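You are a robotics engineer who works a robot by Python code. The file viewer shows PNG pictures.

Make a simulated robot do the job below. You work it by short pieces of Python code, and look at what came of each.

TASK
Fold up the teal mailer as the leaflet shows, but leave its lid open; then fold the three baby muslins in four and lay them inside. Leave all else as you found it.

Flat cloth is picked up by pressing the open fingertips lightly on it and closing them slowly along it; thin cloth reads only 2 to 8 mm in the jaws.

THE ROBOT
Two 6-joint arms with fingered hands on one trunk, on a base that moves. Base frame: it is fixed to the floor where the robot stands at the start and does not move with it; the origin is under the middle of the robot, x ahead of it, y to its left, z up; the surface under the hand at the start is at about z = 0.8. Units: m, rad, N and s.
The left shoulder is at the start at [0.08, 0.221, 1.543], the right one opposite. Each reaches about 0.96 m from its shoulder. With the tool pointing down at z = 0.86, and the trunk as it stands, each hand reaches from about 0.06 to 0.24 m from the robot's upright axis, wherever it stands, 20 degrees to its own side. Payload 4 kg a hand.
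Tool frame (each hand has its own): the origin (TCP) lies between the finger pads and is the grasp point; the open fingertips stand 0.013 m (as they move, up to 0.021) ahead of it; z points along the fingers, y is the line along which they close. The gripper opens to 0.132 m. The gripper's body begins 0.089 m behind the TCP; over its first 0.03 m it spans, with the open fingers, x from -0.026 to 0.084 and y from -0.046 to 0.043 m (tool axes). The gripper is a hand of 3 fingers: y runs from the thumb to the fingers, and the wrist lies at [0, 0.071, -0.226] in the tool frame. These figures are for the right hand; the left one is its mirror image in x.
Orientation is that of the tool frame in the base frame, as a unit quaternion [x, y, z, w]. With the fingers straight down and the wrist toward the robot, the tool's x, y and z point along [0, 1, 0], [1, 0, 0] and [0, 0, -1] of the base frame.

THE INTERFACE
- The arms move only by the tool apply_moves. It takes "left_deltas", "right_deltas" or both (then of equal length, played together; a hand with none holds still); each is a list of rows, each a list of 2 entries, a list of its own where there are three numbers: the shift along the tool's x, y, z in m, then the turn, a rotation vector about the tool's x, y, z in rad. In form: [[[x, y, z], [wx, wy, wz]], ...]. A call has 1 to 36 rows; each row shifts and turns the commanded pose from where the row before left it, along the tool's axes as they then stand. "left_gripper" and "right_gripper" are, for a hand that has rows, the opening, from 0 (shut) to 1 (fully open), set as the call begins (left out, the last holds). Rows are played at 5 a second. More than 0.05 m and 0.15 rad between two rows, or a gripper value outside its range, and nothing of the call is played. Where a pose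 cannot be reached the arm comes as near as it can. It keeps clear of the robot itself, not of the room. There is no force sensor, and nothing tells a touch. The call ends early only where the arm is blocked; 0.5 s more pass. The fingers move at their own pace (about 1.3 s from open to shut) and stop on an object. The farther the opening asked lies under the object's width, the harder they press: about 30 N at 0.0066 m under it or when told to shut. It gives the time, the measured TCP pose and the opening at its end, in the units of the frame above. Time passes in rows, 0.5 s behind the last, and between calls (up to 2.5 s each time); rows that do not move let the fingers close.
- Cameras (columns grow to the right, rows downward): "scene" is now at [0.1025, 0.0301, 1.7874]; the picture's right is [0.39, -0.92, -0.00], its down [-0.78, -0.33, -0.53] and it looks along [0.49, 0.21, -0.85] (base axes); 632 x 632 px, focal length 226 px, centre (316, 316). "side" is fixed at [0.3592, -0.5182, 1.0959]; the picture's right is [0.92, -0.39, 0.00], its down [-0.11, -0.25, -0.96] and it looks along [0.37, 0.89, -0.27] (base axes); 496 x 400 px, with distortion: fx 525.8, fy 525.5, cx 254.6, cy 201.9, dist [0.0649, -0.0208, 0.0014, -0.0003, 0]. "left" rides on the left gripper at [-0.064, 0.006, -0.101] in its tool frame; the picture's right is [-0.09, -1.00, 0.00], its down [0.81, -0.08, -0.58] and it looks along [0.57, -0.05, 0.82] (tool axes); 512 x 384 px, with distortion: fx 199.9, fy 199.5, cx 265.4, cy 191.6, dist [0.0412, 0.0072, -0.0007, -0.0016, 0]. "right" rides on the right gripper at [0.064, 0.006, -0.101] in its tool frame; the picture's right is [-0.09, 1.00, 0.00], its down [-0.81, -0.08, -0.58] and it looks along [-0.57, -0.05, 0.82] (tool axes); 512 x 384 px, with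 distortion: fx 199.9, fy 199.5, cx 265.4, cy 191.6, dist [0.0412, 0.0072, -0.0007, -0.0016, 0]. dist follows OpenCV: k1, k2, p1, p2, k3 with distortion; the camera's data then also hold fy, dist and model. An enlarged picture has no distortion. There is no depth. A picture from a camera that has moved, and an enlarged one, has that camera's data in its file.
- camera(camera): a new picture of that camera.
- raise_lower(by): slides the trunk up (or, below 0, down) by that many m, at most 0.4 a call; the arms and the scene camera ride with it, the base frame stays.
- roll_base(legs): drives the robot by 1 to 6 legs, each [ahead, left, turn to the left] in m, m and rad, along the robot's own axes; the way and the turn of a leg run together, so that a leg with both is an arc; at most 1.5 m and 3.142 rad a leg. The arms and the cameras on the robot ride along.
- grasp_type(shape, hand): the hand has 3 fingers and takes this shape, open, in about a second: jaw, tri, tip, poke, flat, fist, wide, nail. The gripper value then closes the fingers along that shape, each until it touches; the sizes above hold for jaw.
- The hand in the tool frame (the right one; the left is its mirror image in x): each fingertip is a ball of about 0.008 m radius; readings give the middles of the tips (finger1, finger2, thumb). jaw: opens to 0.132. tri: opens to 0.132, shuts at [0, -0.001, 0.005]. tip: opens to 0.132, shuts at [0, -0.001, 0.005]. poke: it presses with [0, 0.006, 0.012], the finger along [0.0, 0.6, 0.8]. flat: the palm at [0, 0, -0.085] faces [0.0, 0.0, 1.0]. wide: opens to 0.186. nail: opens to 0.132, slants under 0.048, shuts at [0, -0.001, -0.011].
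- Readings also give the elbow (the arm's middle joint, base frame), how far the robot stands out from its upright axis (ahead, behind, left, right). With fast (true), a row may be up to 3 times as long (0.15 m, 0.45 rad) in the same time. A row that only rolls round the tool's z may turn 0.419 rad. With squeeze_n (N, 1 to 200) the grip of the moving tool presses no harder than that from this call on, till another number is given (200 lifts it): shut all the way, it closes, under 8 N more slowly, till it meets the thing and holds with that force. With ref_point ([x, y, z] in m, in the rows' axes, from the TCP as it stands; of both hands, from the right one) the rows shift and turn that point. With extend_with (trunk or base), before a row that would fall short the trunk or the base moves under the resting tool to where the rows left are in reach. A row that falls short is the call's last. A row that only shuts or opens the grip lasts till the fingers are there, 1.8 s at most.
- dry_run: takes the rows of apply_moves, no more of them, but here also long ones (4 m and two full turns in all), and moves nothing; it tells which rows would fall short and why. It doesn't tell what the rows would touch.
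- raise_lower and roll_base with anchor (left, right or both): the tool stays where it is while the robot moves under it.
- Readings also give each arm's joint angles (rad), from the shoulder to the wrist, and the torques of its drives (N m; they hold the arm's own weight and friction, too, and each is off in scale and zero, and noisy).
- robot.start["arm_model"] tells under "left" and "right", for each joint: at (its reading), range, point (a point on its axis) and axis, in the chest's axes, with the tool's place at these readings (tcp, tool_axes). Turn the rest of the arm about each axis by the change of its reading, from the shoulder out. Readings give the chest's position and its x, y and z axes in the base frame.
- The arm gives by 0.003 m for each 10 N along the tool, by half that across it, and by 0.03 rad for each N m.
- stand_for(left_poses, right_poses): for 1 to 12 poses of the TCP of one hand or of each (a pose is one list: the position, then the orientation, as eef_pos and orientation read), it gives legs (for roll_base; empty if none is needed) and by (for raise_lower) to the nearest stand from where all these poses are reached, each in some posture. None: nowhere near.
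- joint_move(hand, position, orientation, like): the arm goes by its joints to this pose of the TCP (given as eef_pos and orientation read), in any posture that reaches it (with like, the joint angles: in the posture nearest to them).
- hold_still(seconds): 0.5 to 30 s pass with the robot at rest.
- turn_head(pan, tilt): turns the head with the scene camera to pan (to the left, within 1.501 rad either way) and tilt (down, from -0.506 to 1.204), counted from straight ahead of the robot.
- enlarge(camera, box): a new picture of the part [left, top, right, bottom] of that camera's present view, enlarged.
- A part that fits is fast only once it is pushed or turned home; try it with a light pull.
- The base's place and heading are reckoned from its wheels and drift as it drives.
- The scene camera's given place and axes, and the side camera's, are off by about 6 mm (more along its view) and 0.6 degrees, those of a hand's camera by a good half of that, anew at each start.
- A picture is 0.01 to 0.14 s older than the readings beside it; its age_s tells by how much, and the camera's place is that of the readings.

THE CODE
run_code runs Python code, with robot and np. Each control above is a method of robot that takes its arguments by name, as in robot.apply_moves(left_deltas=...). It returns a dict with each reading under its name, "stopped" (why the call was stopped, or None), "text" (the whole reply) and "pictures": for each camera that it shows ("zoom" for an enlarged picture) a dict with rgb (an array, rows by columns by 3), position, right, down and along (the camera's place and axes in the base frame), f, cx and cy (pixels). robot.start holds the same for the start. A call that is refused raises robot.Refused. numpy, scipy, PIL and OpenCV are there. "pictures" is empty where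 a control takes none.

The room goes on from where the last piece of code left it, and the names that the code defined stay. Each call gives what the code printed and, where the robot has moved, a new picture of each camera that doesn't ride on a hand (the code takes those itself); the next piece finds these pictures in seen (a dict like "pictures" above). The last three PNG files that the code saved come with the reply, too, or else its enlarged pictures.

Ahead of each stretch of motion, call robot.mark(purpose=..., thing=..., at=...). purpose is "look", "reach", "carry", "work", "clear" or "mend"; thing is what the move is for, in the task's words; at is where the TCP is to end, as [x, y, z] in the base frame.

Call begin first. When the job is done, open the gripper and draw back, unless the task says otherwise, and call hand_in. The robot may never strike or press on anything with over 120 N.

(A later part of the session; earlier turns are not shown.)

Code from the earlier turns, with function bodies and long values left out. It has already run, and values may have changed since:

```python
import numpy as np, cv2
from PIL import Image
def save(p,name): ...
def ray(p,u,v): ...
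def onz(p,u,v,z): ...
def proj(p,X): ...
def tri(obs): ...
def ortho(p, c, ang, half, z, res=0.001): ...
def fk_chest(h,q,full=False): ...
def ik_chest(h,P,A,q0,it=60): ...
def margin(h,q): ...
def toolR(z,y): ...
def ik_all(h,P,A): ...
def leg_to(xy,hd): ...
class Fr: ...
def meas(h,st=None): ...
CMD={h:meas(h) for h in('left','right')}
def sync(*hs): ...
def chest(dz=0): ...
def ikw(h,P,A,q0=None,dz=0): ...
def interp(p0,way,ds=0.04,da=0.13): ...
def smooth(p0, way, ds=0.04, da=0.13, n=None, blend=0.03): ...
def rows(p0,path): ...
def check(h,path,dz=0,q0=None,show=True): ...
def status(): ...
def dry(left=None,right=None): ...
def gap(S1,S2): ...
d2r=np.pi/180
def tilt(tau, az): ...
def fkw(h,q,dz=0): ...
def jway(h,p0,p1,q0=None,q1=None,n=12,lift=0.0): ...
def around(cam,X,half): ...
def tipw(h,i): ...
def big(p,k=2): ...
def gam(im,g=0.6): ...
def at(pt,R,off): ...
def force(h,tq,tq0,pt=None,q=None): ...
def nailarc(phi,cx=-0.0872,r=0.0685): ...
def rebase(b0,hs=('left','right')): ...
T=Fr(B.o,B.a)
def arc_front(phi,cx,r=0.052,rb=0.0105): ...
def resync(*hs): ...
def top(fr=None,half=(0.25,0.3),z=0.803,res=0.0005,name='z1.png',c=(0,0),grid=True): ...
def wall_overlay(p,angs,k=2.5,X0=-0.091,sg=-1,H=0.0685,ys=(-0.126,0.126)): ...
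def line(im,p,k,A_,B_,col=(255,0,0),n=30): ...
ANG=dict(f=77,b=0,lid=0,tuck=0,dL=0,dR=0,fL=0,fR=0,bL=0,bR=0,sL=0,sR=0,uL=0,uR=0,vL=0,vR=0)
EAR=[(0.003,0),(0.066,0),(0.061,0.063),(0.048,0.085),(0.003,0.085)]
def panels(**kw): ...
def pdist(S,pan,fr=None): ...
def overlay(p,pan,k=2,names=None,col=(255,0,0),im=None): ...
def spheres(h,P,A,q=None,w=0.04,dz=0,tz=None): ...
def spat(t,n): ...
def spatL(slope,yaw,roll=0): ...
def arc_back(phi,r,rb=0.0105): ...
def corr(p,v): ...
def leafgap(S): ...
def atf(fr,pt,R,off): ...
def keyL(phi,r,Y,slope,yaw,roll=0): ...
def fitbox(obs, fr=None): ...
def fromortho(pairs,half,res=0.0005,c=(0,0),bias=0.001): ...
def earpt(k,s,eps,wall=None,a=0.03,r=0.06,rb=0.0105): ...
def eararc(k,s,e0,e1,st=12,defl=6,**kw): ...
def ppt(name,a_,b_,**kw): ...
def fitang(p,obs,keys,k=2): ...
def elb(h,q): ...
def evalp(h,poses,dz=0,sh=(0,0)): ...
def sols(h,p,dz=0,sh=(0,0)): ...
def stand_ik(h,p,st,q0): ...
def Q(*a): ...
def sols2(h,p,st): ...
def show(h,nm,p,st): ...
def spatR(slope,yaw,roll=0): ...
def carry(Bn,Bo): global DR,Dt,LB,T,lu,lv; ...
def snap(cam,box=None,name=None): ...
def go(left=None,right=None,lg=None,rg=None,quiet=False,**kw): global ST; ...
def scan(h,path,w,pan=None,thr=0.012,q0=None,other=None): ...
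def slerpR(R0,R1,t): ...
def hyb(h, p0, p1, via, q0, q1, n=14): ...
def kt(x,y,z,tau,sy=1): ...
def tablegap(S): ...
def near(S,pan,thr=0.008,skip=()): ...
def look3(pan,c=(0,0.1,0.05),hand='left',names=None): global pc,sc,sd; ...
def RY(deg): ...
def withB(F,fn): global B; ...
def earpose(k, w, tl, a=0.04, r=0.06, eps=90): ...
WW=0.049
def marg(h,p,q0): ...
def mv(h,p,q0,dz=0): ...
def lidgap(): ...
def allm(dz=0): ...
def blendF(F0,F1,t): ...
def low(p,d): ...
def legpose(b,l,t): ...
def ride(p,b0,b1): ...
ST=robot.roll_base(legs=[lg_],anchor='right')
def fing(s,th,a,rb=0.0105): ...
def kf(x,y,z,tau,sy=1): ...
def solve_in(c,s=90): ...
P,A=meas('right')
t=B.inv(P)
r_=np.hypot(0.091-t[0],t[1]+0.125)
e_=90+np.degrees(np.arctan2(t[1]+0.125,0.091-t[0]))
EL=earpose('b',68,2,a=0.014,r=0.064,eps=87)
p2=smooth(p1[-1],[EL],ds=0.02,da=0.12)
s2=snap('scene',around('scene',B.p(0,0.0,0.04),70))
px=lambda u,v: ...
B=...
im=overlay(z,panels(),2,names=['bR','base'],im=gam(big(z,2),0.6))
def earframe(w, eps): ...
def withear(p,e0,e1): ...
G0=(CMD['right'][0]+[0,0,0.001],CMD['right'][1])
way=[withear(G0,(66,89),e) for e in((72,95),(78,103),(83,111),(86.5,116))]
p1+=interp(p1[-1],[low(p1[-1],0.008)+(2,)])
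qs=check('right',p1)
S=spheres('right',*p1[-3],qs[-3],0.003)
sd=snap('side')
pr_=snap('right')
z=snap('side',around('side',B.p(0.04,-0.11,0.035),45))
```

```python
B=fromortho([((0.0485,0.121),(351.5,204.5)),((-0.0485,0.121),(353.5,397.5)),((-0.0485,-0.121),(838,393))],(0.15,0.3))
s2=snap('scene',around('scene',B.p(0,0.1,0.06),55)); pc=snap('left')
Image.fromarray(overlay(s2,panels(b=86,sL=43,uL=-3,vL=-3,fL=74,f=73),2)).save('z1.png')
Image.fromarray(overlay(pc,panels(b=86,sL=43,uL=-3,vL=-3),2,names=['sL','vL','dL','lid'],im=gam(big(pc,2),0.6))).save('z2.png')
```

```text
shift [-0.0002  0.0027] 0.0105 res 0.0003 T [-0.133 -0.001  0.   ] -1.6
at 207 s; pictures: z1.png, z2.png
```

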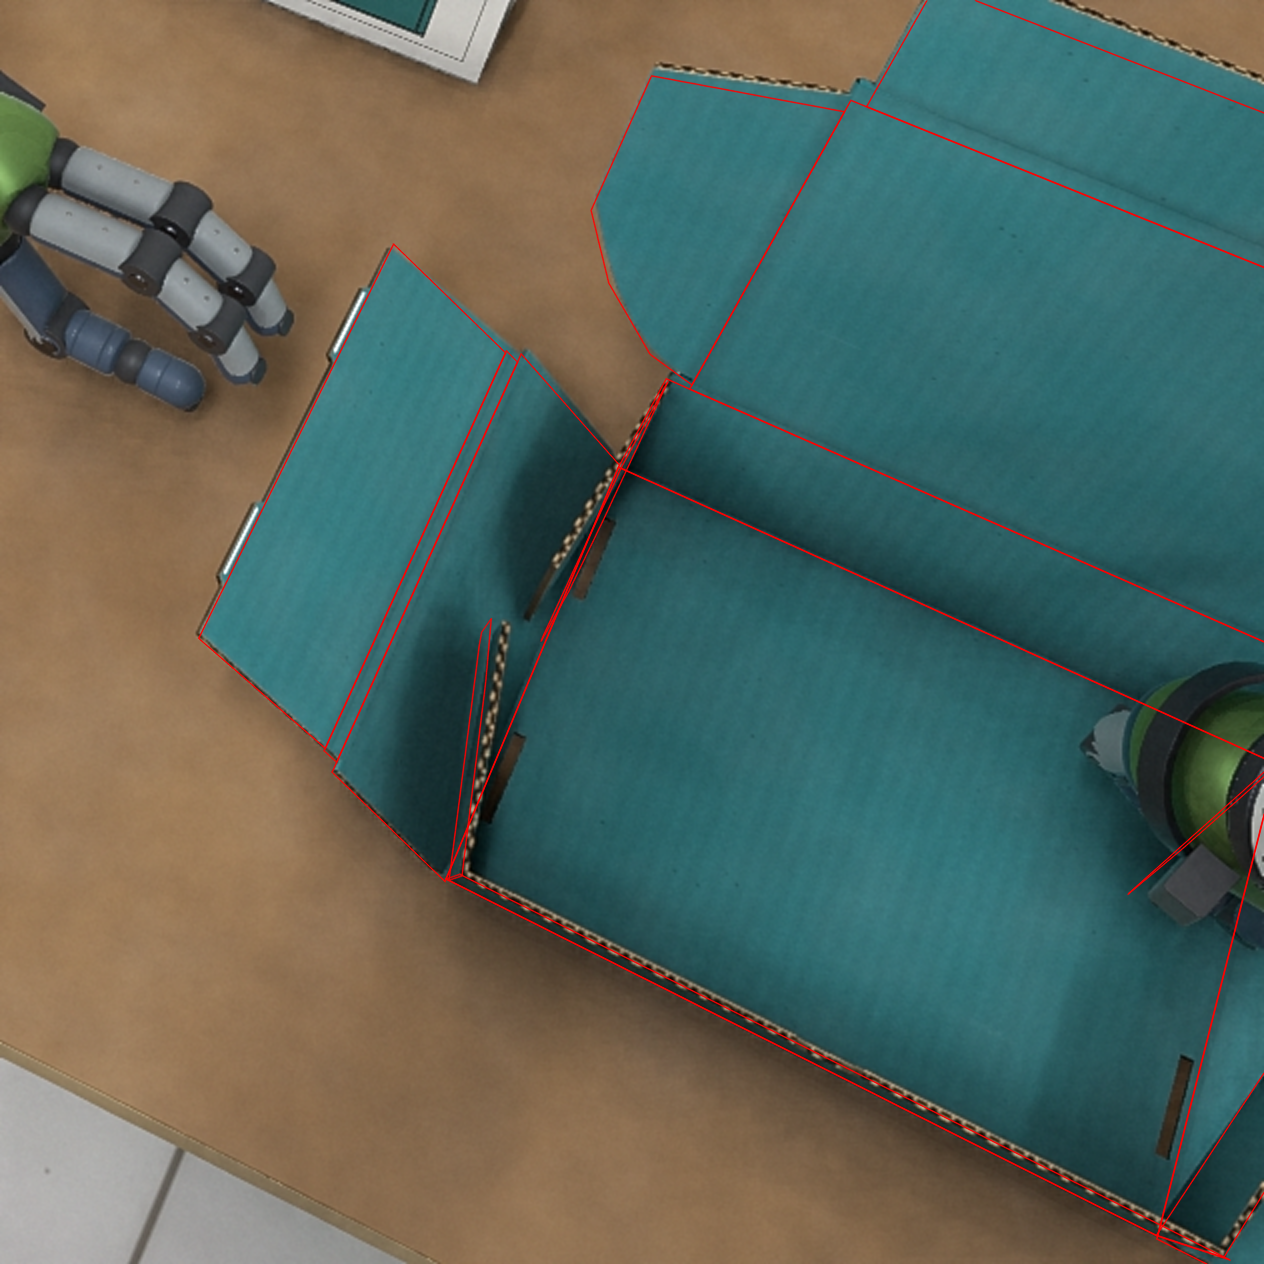

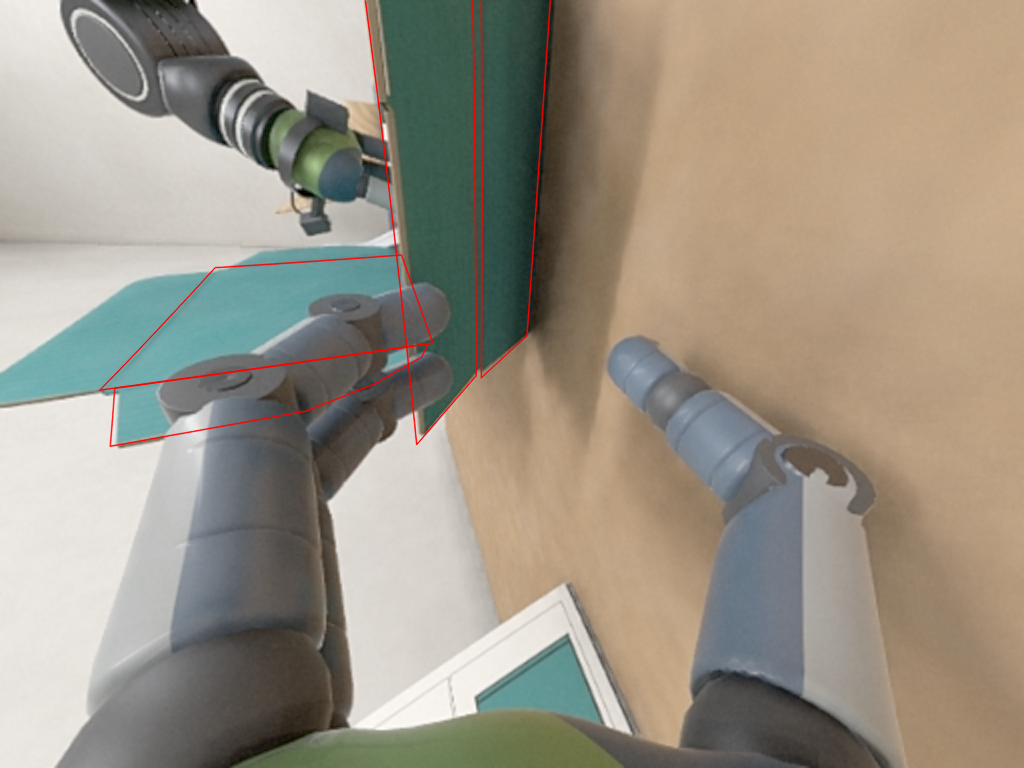

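```python
X0=0.004; ANG.update(b=86,lid=-1,sL=43,uL=-3,vL=-3,fL=76,f=73,bL=82)
first=[kf(X0,0.248,0.073,56),kf(X0,0.225,0.073,56),kf(X0,*fing(52,1,0.05),61),kf(X0,*fing(64,9,0.049),67),kf(X0,*fing(76,21,0.048),68),kf(X0,*fing(85,36,0.047),65)]
pl=smooth(CMD['left'],first,ds=0.018,da=0.11,blend=0.006)
SR=spheres('right',*meas('right'),np.array(ST['right_joint angles']),0.003)
nos={k:v for k,v in panels(fL=90,bL=90).items() if k not in('sL','uL','vL')}
ql=scan('left',pl,WW,pan=nos,thr=0.008,other=SR); dry(left=pl)
robot.mark(purpose='work',thing='left side wall of the mailer: raise it',at=pl[-1][0].tolist())
go(left=pl)
ANG.update(sL=85,uL=18,vL=18,fL=88,bL=88)
look3(panels(),c=(0,0.07,0.05),names=['sL','vL','base','b','f'])
```

```text
left rows 12 err 0.0000 margin 0.56 jump 0.19 q end [-0.2   0.26  1.19  0.44 -1.42 -1.51]
every row is in reach
left fingertips at the last pose, as now bent (base frame): [[0.453, 0.179, 0.925], [0.475, 0.187, 0.924], [0.455, 0.21, 0.866]]
left tcp [0.0023 0.1337 0.0971] off mm [-1.7 -0.   1.6] rot [-0.004  0.001  0.004] w 0.048
   tips [[-0.0088, 0.1162, 0.1242], [0.0146, 0.1164, 0.1232], [0.0025, 0.1435, 0.066]] tool [[-0.0112, 0.0319, 0.0045], [0.0122, 0.031, 0.0048], [0.0003, -0.0323, 0.0042]]
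   q [-0.206, 0.246, 0.0, 1.227, 0.442, -1.431, -1.503] tq [-1.74, 13.94, 0.02, 6.8, 0.91, 0.0, -0.2]
right tcp [ 0.0352 -0.104   0.0205] off mm [-1.1 -0.4  8.9] rot [-0.004 -0.003 -0.001] w 0.0006
   tips [[0.046, -0.1146, 0.0204], [0.0237, -0.1077, 0.0132], [0.0388, -0.0978, 0.0179]] tool [[0.013, 0.006, 0.0049], [-0.0114, 0.0072, 0.0042], [0.0004, -0.0072, 0.0025]]
   q [0.243, -0.01, 0.0, 1.489, 0.641, -1.121, 1.475] tq [-1.43, 5.07, -1.53, 0.73, 0.39, -0.04, 0.08]
t 210.3 stopped None chest [-0.0363, 0.033, 1.4822] [-0.0387, 0.0294, 0.423]
at 210 s; pictures: scene, side, z1.png, z2.png, z3.png
```

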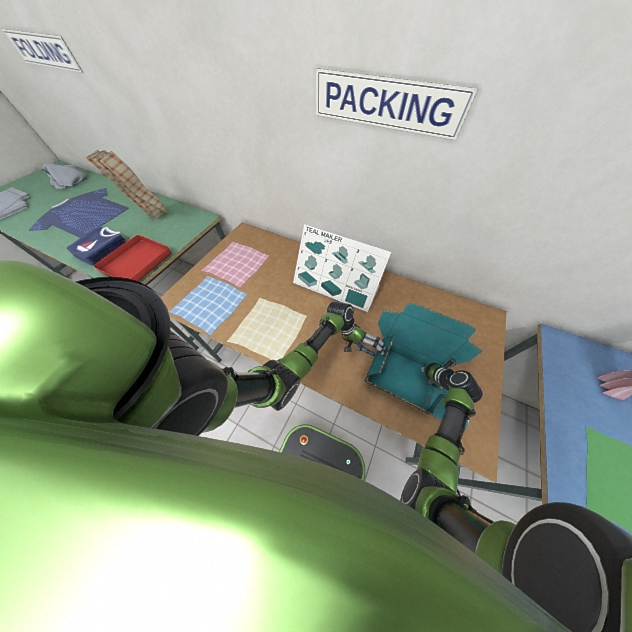

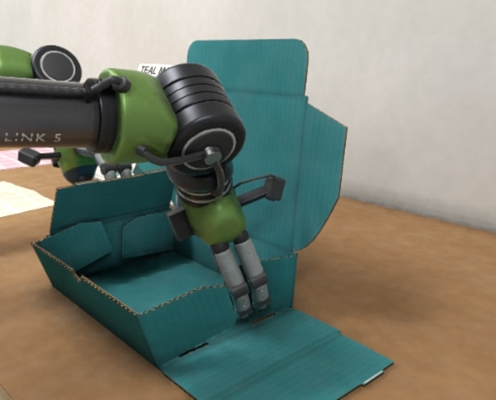

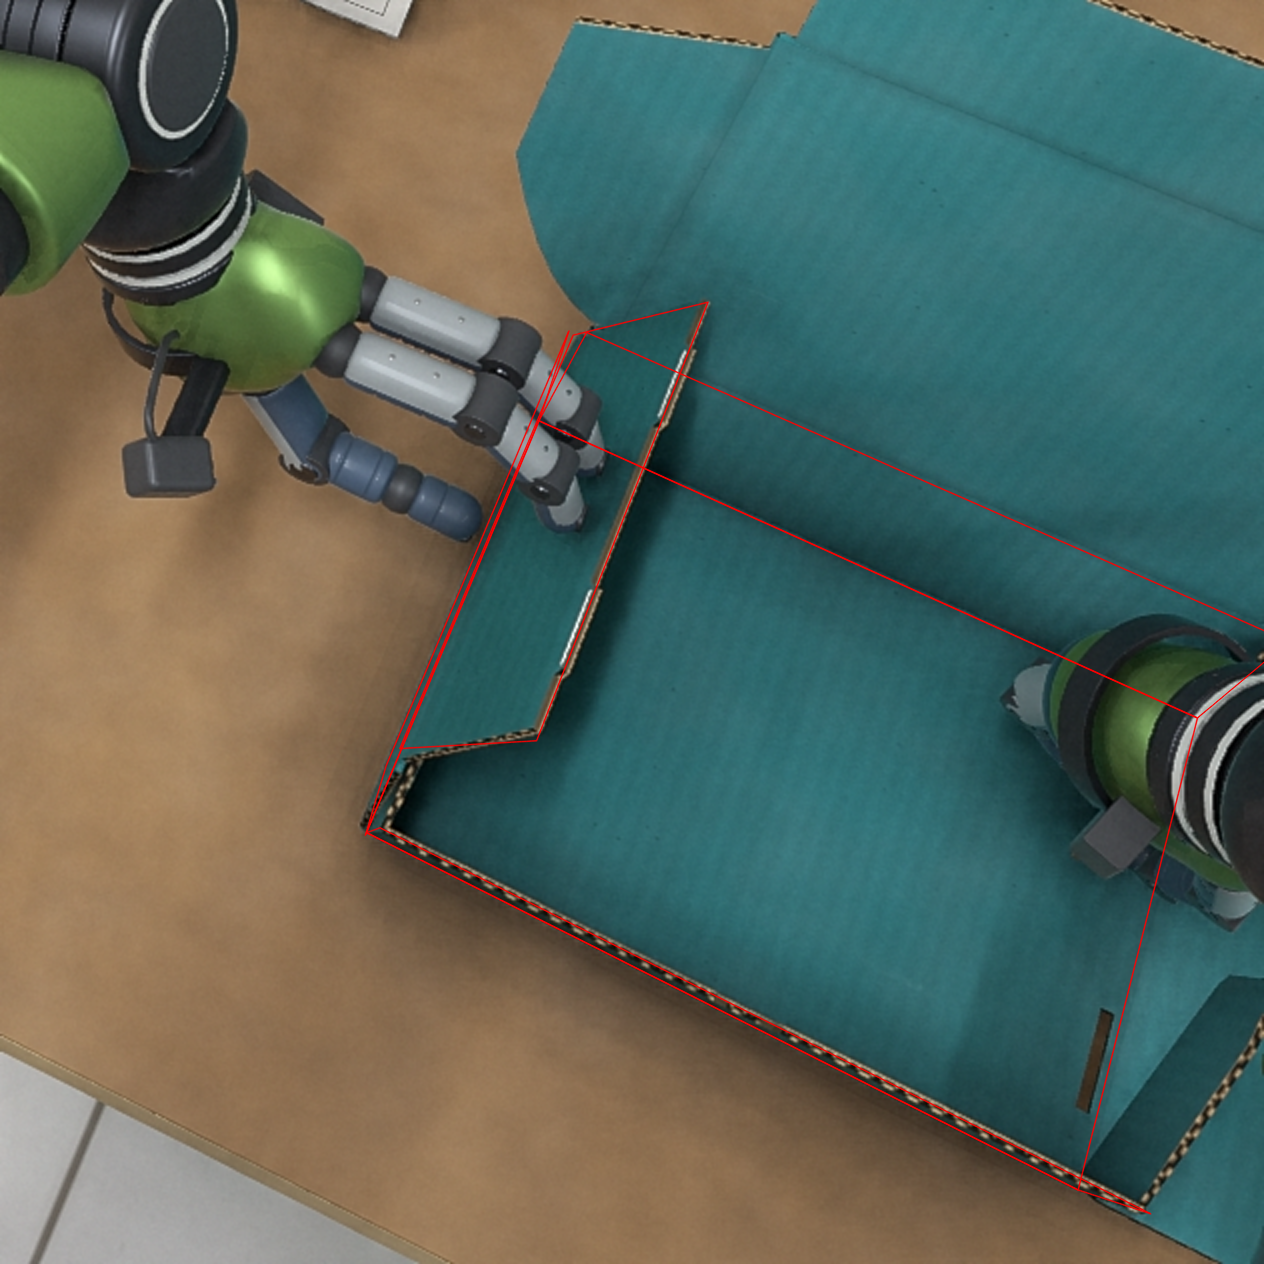

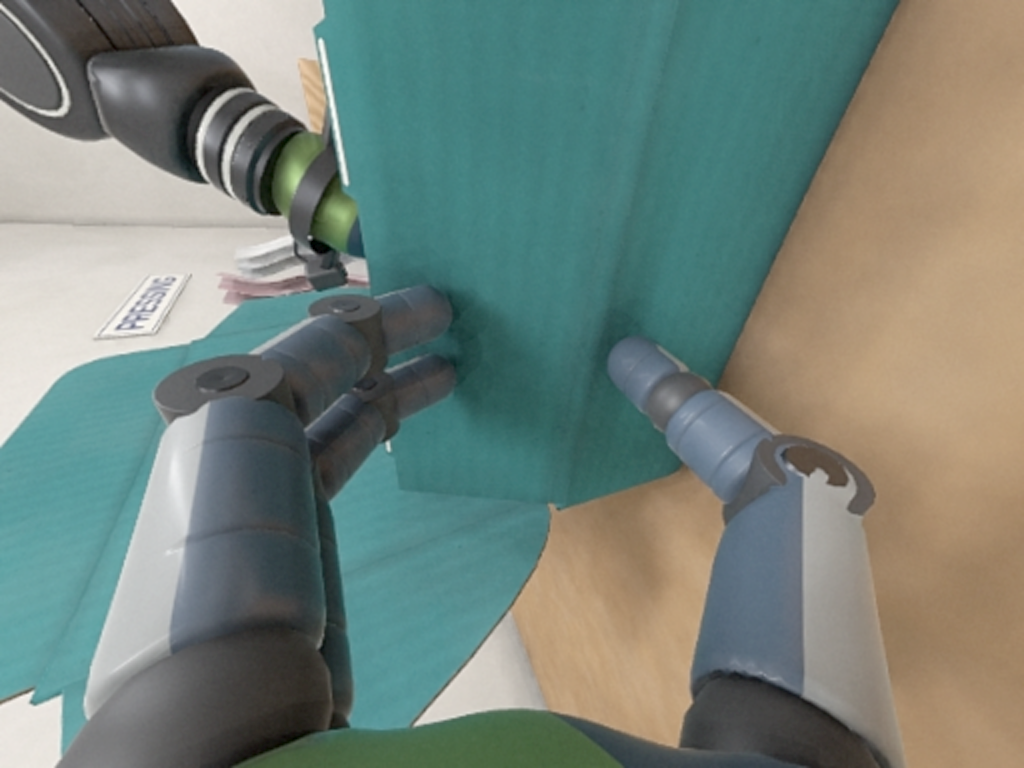

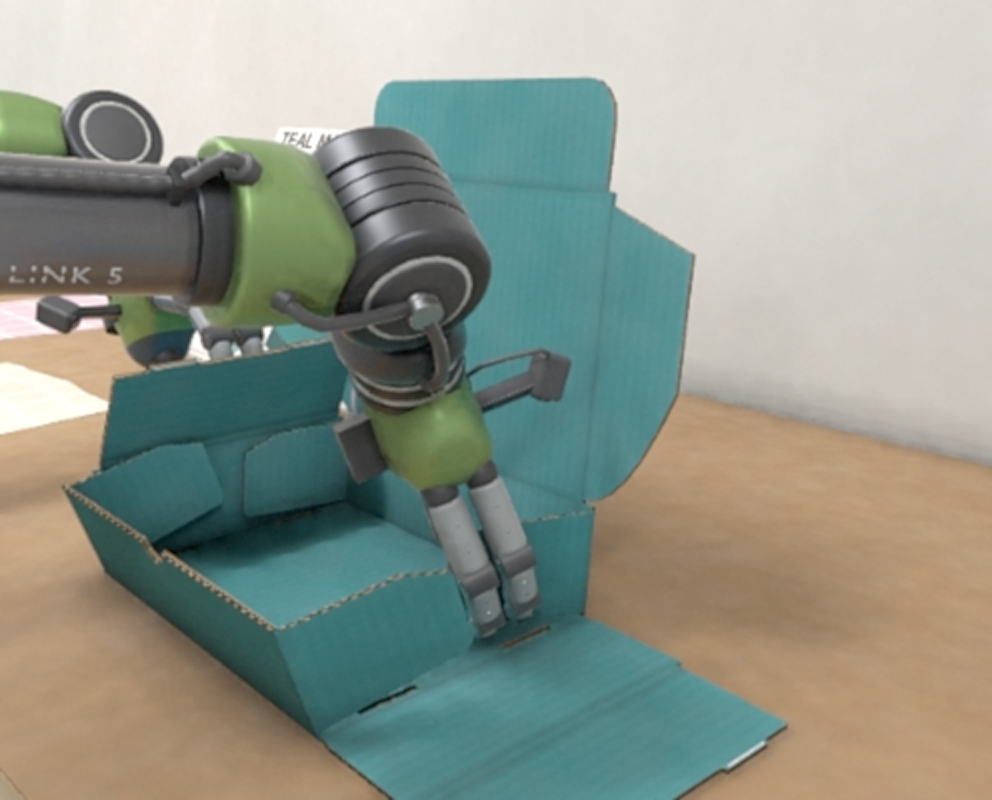

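```python
second=[kt(X0,0.137,z,t) for t,z in((56,0.063),(43,0.061),(28,0.056))]
pl=smooth(CMD['left'],second,ds=0.014,da=0.11,blend=0.004)
robot.mark(purpose='work',thing='left inner wall of the mailer: roll it over the ears',at=pl[-1][0].tolist())
go(left=pl)
ANG.update(sL=90,uL=44,vL=44,fL=92,bL=90)
look3(panels(),c=(0,0.07,0.05),names=['sL','vL','base','b','f'])
```

```text
left tcp [0.0028 0.1087 0.0793] off mm [-1.2 -1.3  3.8] rot [-0.005  0.001 -0.001] w 0.0508
   tips [[-0.0092, 0.0772, 0.0915], [0.015, 0.0785, 0.0904], [0.0026, 0.1369, 0.0613]] tool [[-0.012, 0.0335, 0.0042], [0.0122, 0.0318, 0.0045], [-0.0002, -0.0334, 0.0025]]
   q [-0.513, 0.353, 0.0, 1.236, -0.187, -1.672, -1.157] tq [-1.7, 14.64, 0.1, 5.1, -0.16, -0.05, -0.13]
right tcp [ 0.0352 -0.104   0.0205] off mm [-1.1 -0.4  8.9] rot [-0.004 -0.003 -0.001] w 0.0006
   tips [[0.046, -0.1146, 0.0204], [0.0237, -0.1077, 0.0132], [0.0388, -0.0978, 0.0179]] tool [[0.013, 0.006, 0.0049], [-0.0114, 0.0072, 0.0042], [0.0004, -0.0072, 0.0025]]
   q [0.241, -0.01, 0.0, 1.489, 0.641, -1.119, 1.475] tq [-1.66, 3.72, -1.48, 0.88, 0.34, -0.38, 0.22]
t 212.4 stopped None chest [-0.0363, 0.0321, 1.4822] [-0.0387, 0.0294, 0.423]
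at 212 s; pictures: scene, side, z1.png, z2.png, z3.png
```

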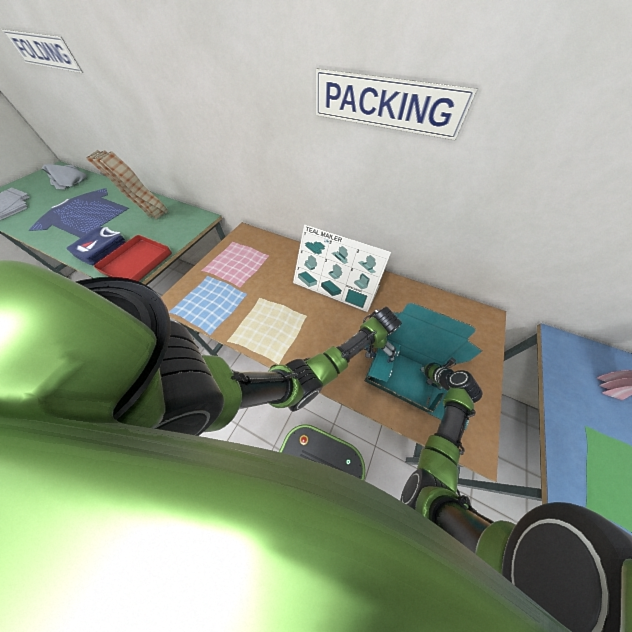

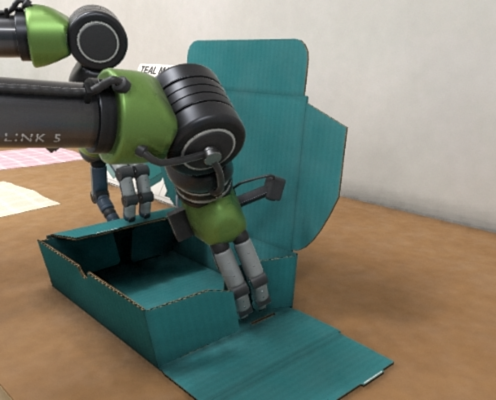

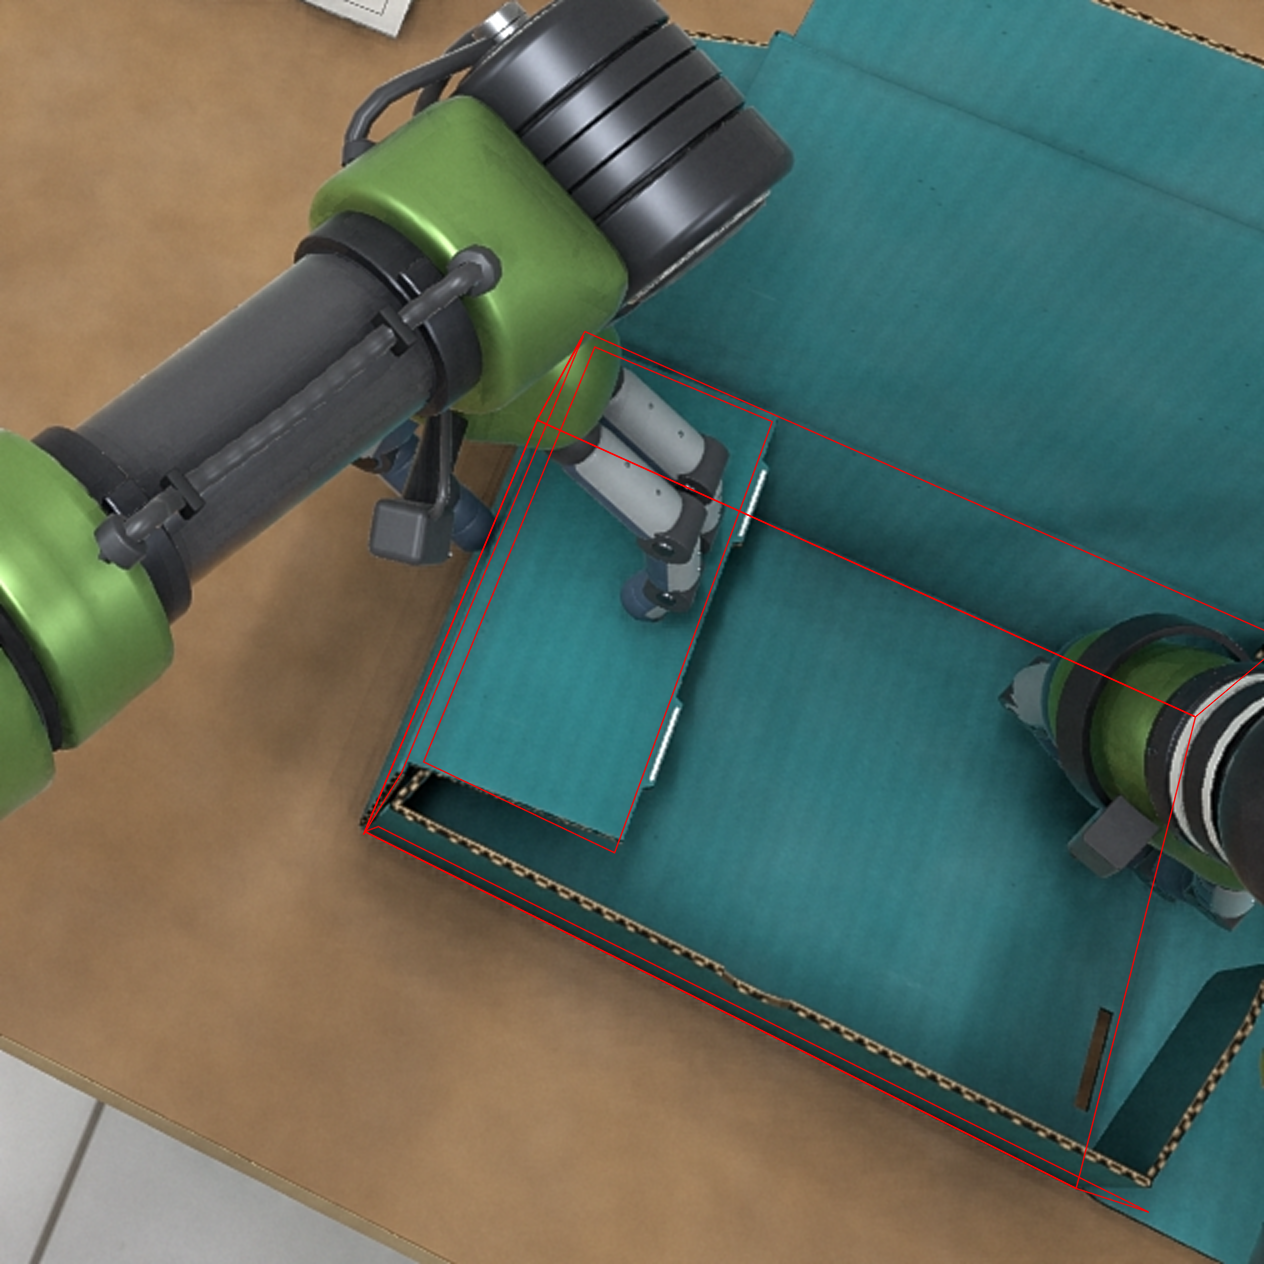

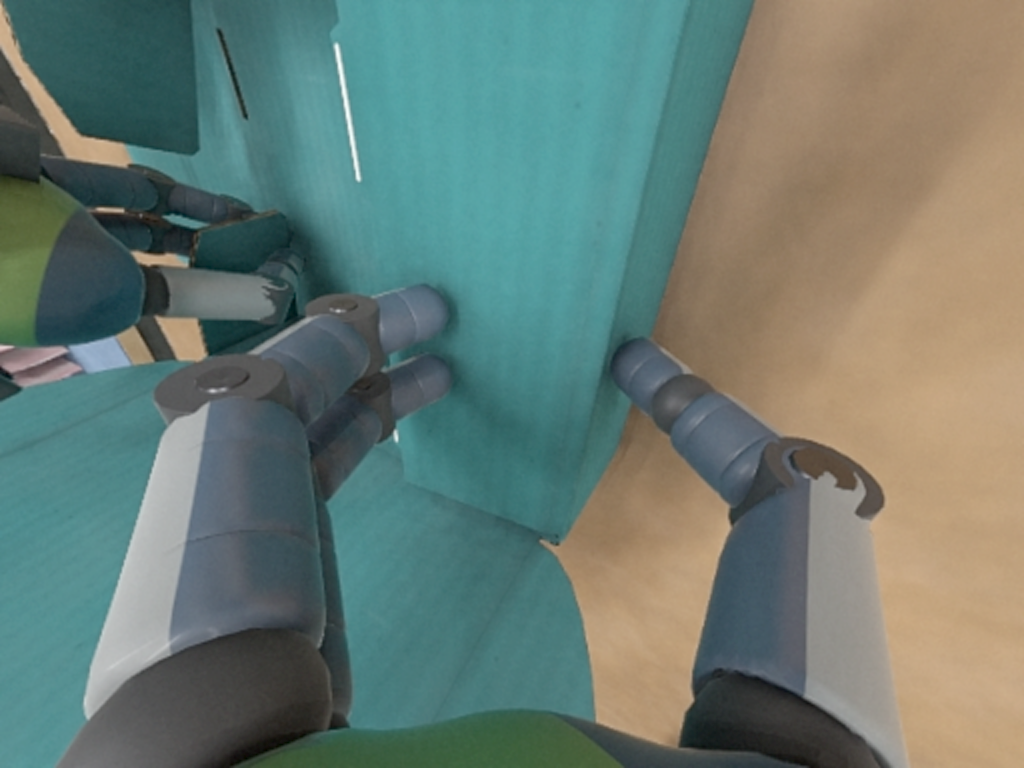

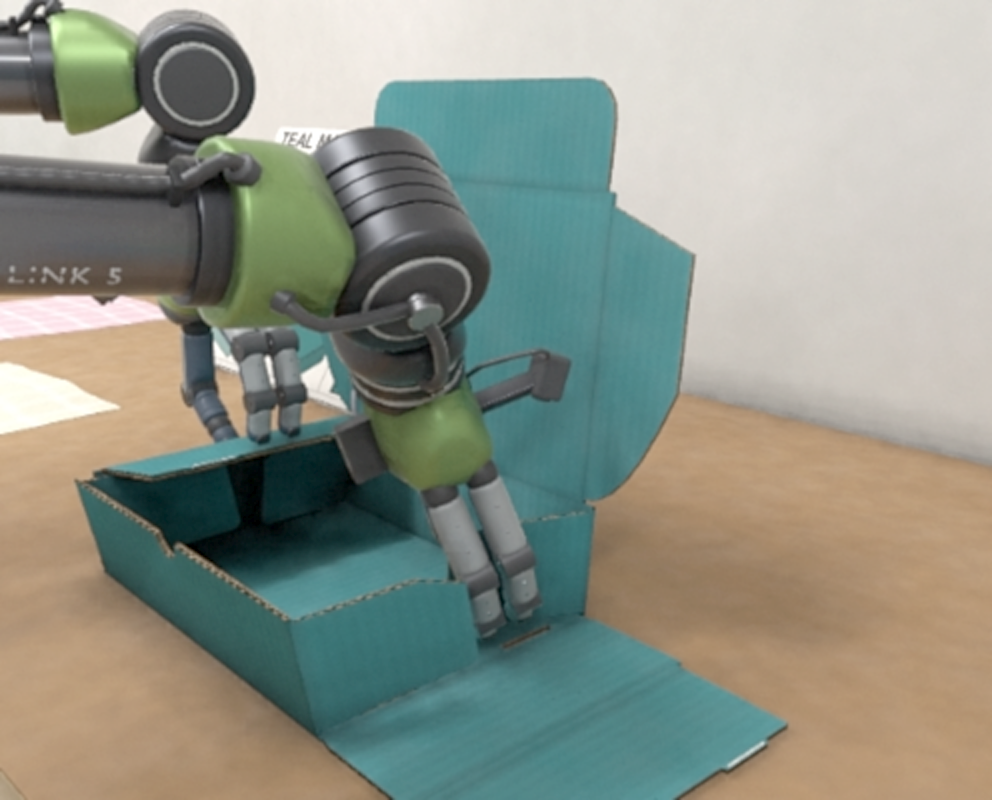

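```python
def ktw(x,y,z,tau,w,sy=1): return at([x,sy*y,z],tilt(tau,-90*sy),[0,-(w/2+0.0085),0.0045])
w1=0.044
pl=smooth(CMD['left'],[ktw(X0,0.137,0.049,15,w1),ktw(X0,0.137,0.040,3,w1)],ds=0.014,da=0.11,blend=0.004)
for p in pl: print(solve_in(B.inv(p[0]+p[1]@[0,w1/2+0.0085,0.005])[1:]),end=' ')
ql=scan('left',pl,w1,pan={k:v for k,v in panels(f=82).items() if k in('lid','dL','tuck','b','f')},thr=0.015,other=SR)
go(left=pl,lg=w1/0.132,quiet=True); print(ST['left_grip_width'],ST['left_joint torques'])
w2=0.026
pl=interp(CMD['left'],[ktw(X0,0.137,0.034,1,w2)+(2,)])
go(left=pl,lg=w2/0.132)
ANG.update(uL=78,vL=78,f=82)
look3(panels(),c=(0,0.07,0.05),names=['sL','vL','base','b','f'])
```

```text
[98.16  0.04] [111.007   0.041] [122.711   0.044] [132.652   0.049] [136.778   0.052] left rows 5 err 0.0000 margin 0.29 jump 0.15 q end [-0.68  0.59  0.75 -0.53 -1.71 -0.95]
0.0428 [-2.77, 18.67, 0.28, 5.68, 0.53, 0.36, -0.18]
left tcp [0.0032 0.1155 0.0434] off mm [-0.8 -0.   4.5] rot [-0.001  0.001  0.001] w 0.0307
   tips [[-0.0091, 0.0977, 0.041], [0.015, 0.0978, 0.0397], [0.0037, 0.1363, 0.0414]] tool [[-0.0123, 0.0178, 0.0027], [0.0118, 0.0177, 0.004], [0.0006, -0.0208, 0.0016]]
   q [-0.684, 0.579, 0.0, 0.749, -0.555, -1.73, -0.949] tq [-3.35, 18.21, 0.15, 5.51, 1.18, 0.81, -0.29]
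right tcp [ 0.0352 -0.1041  0.0202] off mm [-1.1 -0.4  8.6] rot [-0.006 -0.002 -0.001] w 0.0006
   tips [[0.046, -0.1147, 0.0201], [0.0236, -0.1079, 0.013], [0.0388, -0.0979, 0.0176]] tool [[0.013, 0.006, 0.0049], [-0.0114, 0.0072, 0.0042], [0.0004, -0.0072, 0.0025]]
   q [0.241, -0.01, 0.0, 1.489, 0.639, -1.119, 1.473] tq [-1.8, 4.86, -1.5, 0.43, 0.65, -0.43, 0.24]
t 215.1 stopped None chest [-0.0364, 0.0325, 1.4822] [-0.0387, 0.0294, 0.423]
at 215 s; pictures: scene, side, z1.png, z2.png, z3.png
```

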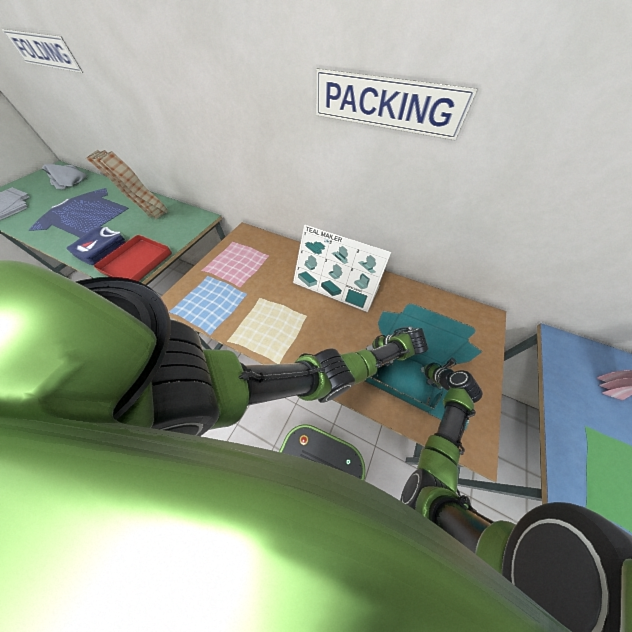

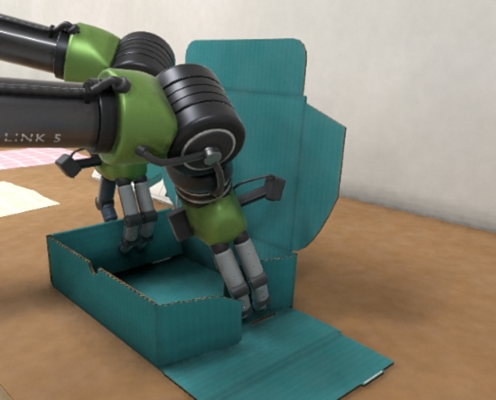

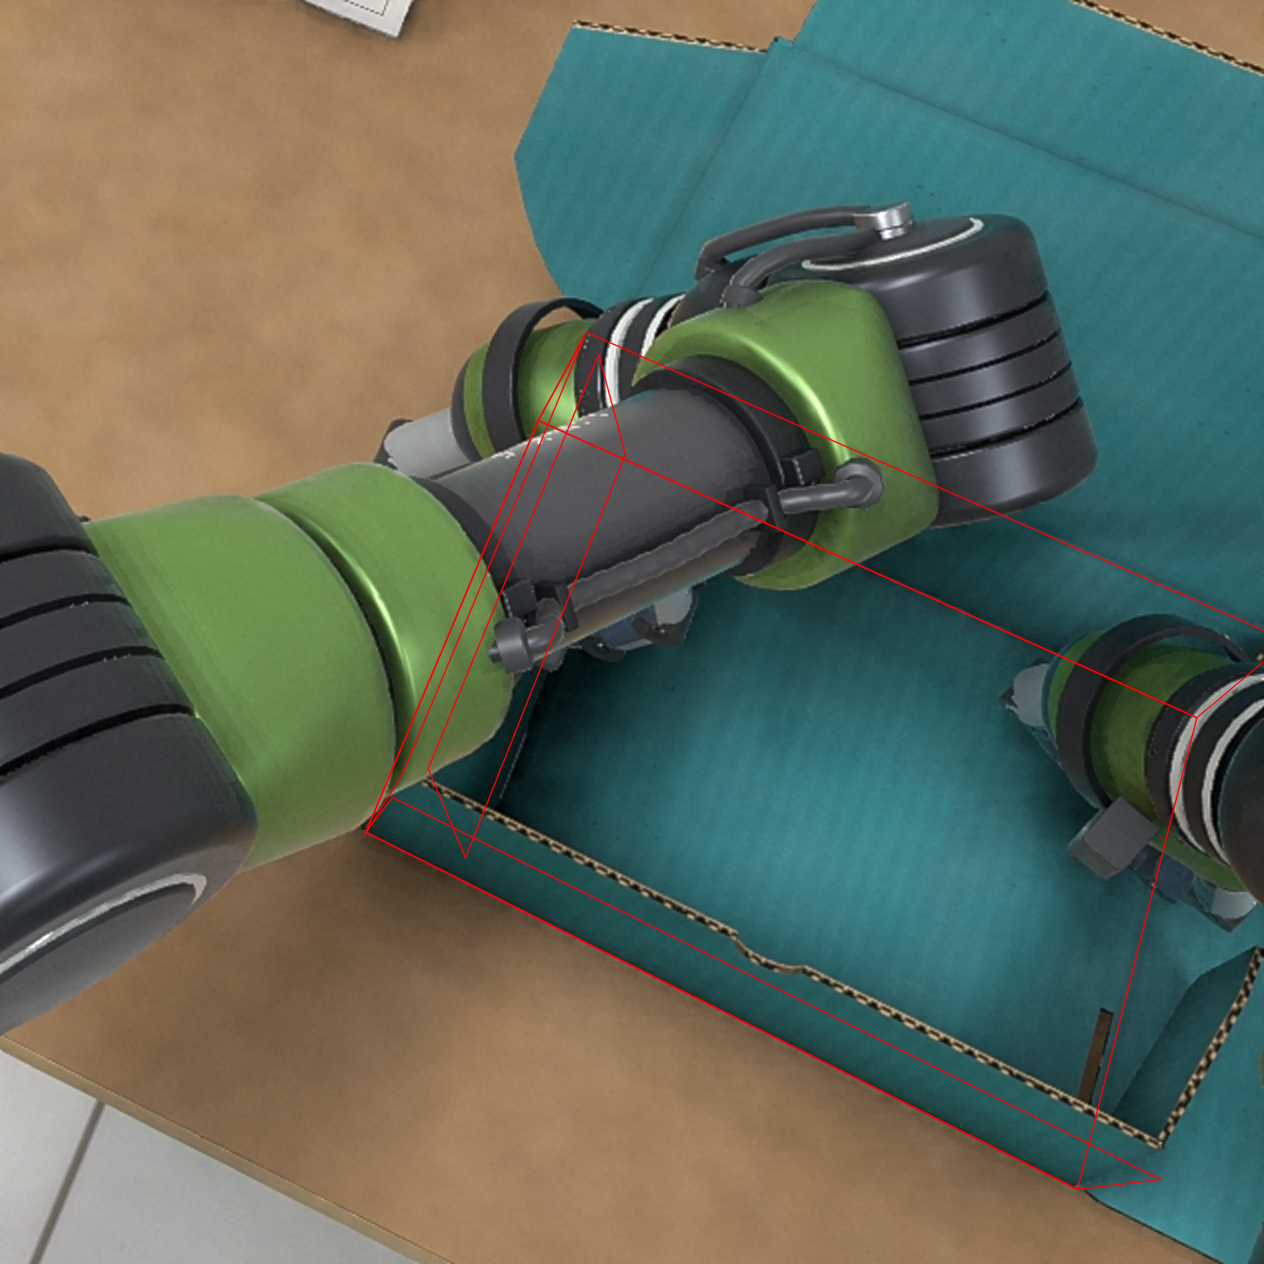

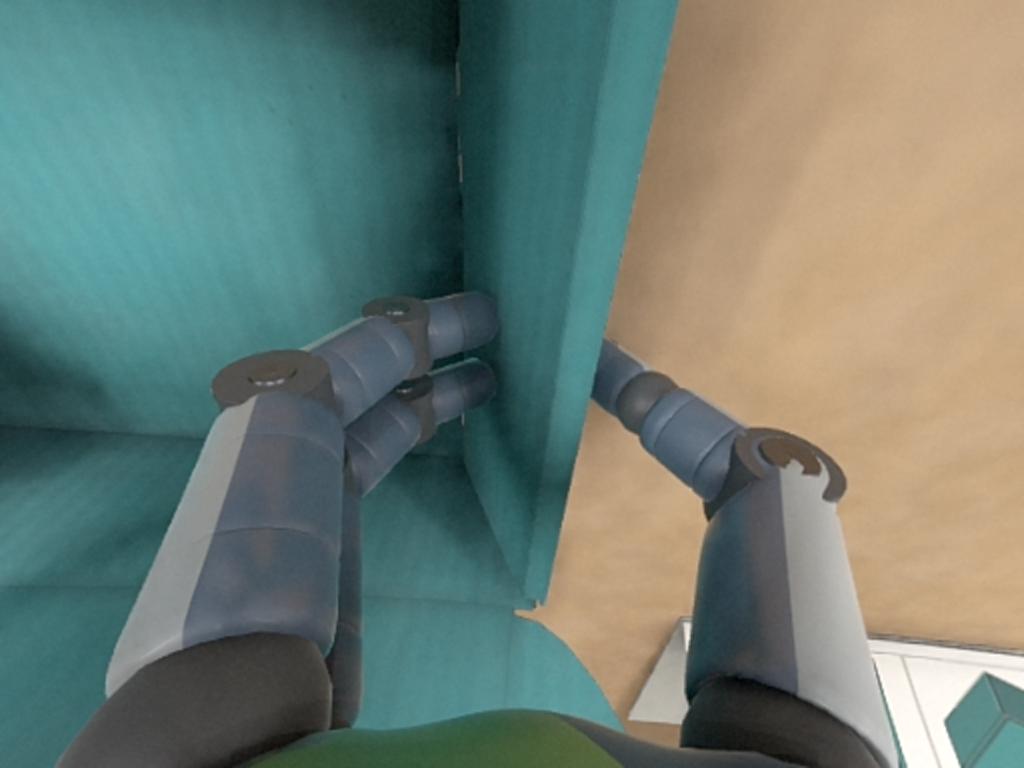

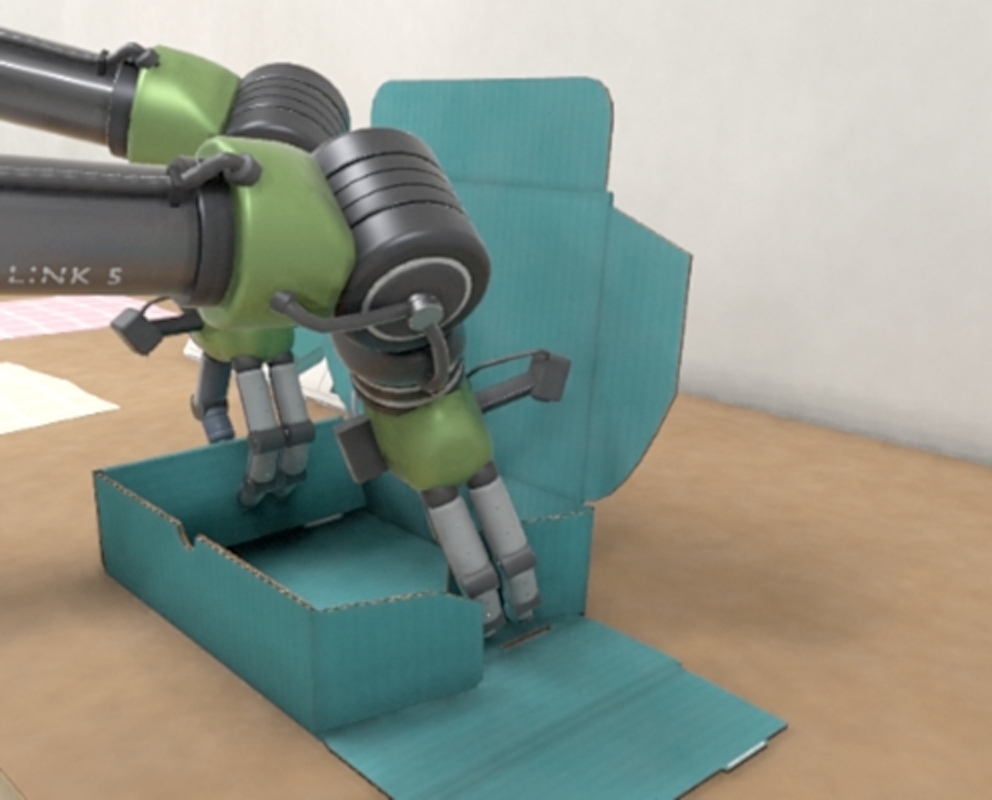

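```python
pl=interp(CMD['left'],[at([X0,0.1225,0.038],tilt(0,-90),[0,0,0])]); pl+=[pl[-1]]*3
robot.mark(purpose='work',thing='left inner wall of the mailer: press its tabs into the slots',at=pl[-1][0].tolist())
go(left=pl,lg=0.0); print([l for l in ST['text'].split('\n') if not any(l.startswith(k) for k in('left_','right_','chest','head','trunk','robot x','stands'))])
pc=snap('left'); Image.fromarray(gam(big(pc,2),0.55)).save('z1.png')
z=snap('side',around('side',B.p(0.0,0.12,0.03),85)); Image.fromarray(gam(big(z,2),0.5)).save('z2.png')
z=snap('left',[200,0,330,98]); Image.fromarray(gam(big(z,2),0.45)).save('z3.png')
```

```text
left tcp [0.0033 0.1215 0.0424] off mm [-0.7 -1.   4.4] rot [-0.004 -0.001  0.001] w 0.0226
   tips [[-0.0089, 0.1081, 0.0394], [0.0153, 0.1086, 0.0395], [0.0033, 0.1364, 0.0415]] tool [[-0.0122, 0.0134, 0.003], [0.012, 0.0129, 0.003], [0.0, -0.0149, 0.0008]]
   q [-0.681, 0.572, 0.0, 0.756, -0.569, -1.733, -0.951] tq [-2.49, 16.77, 0.2, 4.69, 0.54, 0.47, -0.17]
right tcp [ 0.0353 -0.1041  0.0203] off mm [-1.  -0.5  8.7] rot [-0.004 -0.003 -0.001] w 0.0006
   tips [[0.0461, -0.1147, 0.0202], [0.0237, -0.1079, 0.013], [0.0389, -0.098, 0.0177]] tool [[0.013, 0.006, 0.0049], [-0.0114, 0.0072, 0.0042], [0.0004, -0.0072, 0.0025]]
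   q [0.241, -0.01, 0.0, 1.489, 0.641, -1.117, 1.473] tq [-1.54, 3.59, -1.27, 1.32, 0.4, -0.34, 0.23]
t 216.6 stopped None chest [-0.0363, 0.032, 1.4822] [-0.0387, 0.0294, 0.423]
['t: 216.6', "left joints allow a turn about the tool's z of: [1.92, -0.698]"]
at 217 s; pictures: scene, side, z1.png, z2.png, z3.png
```

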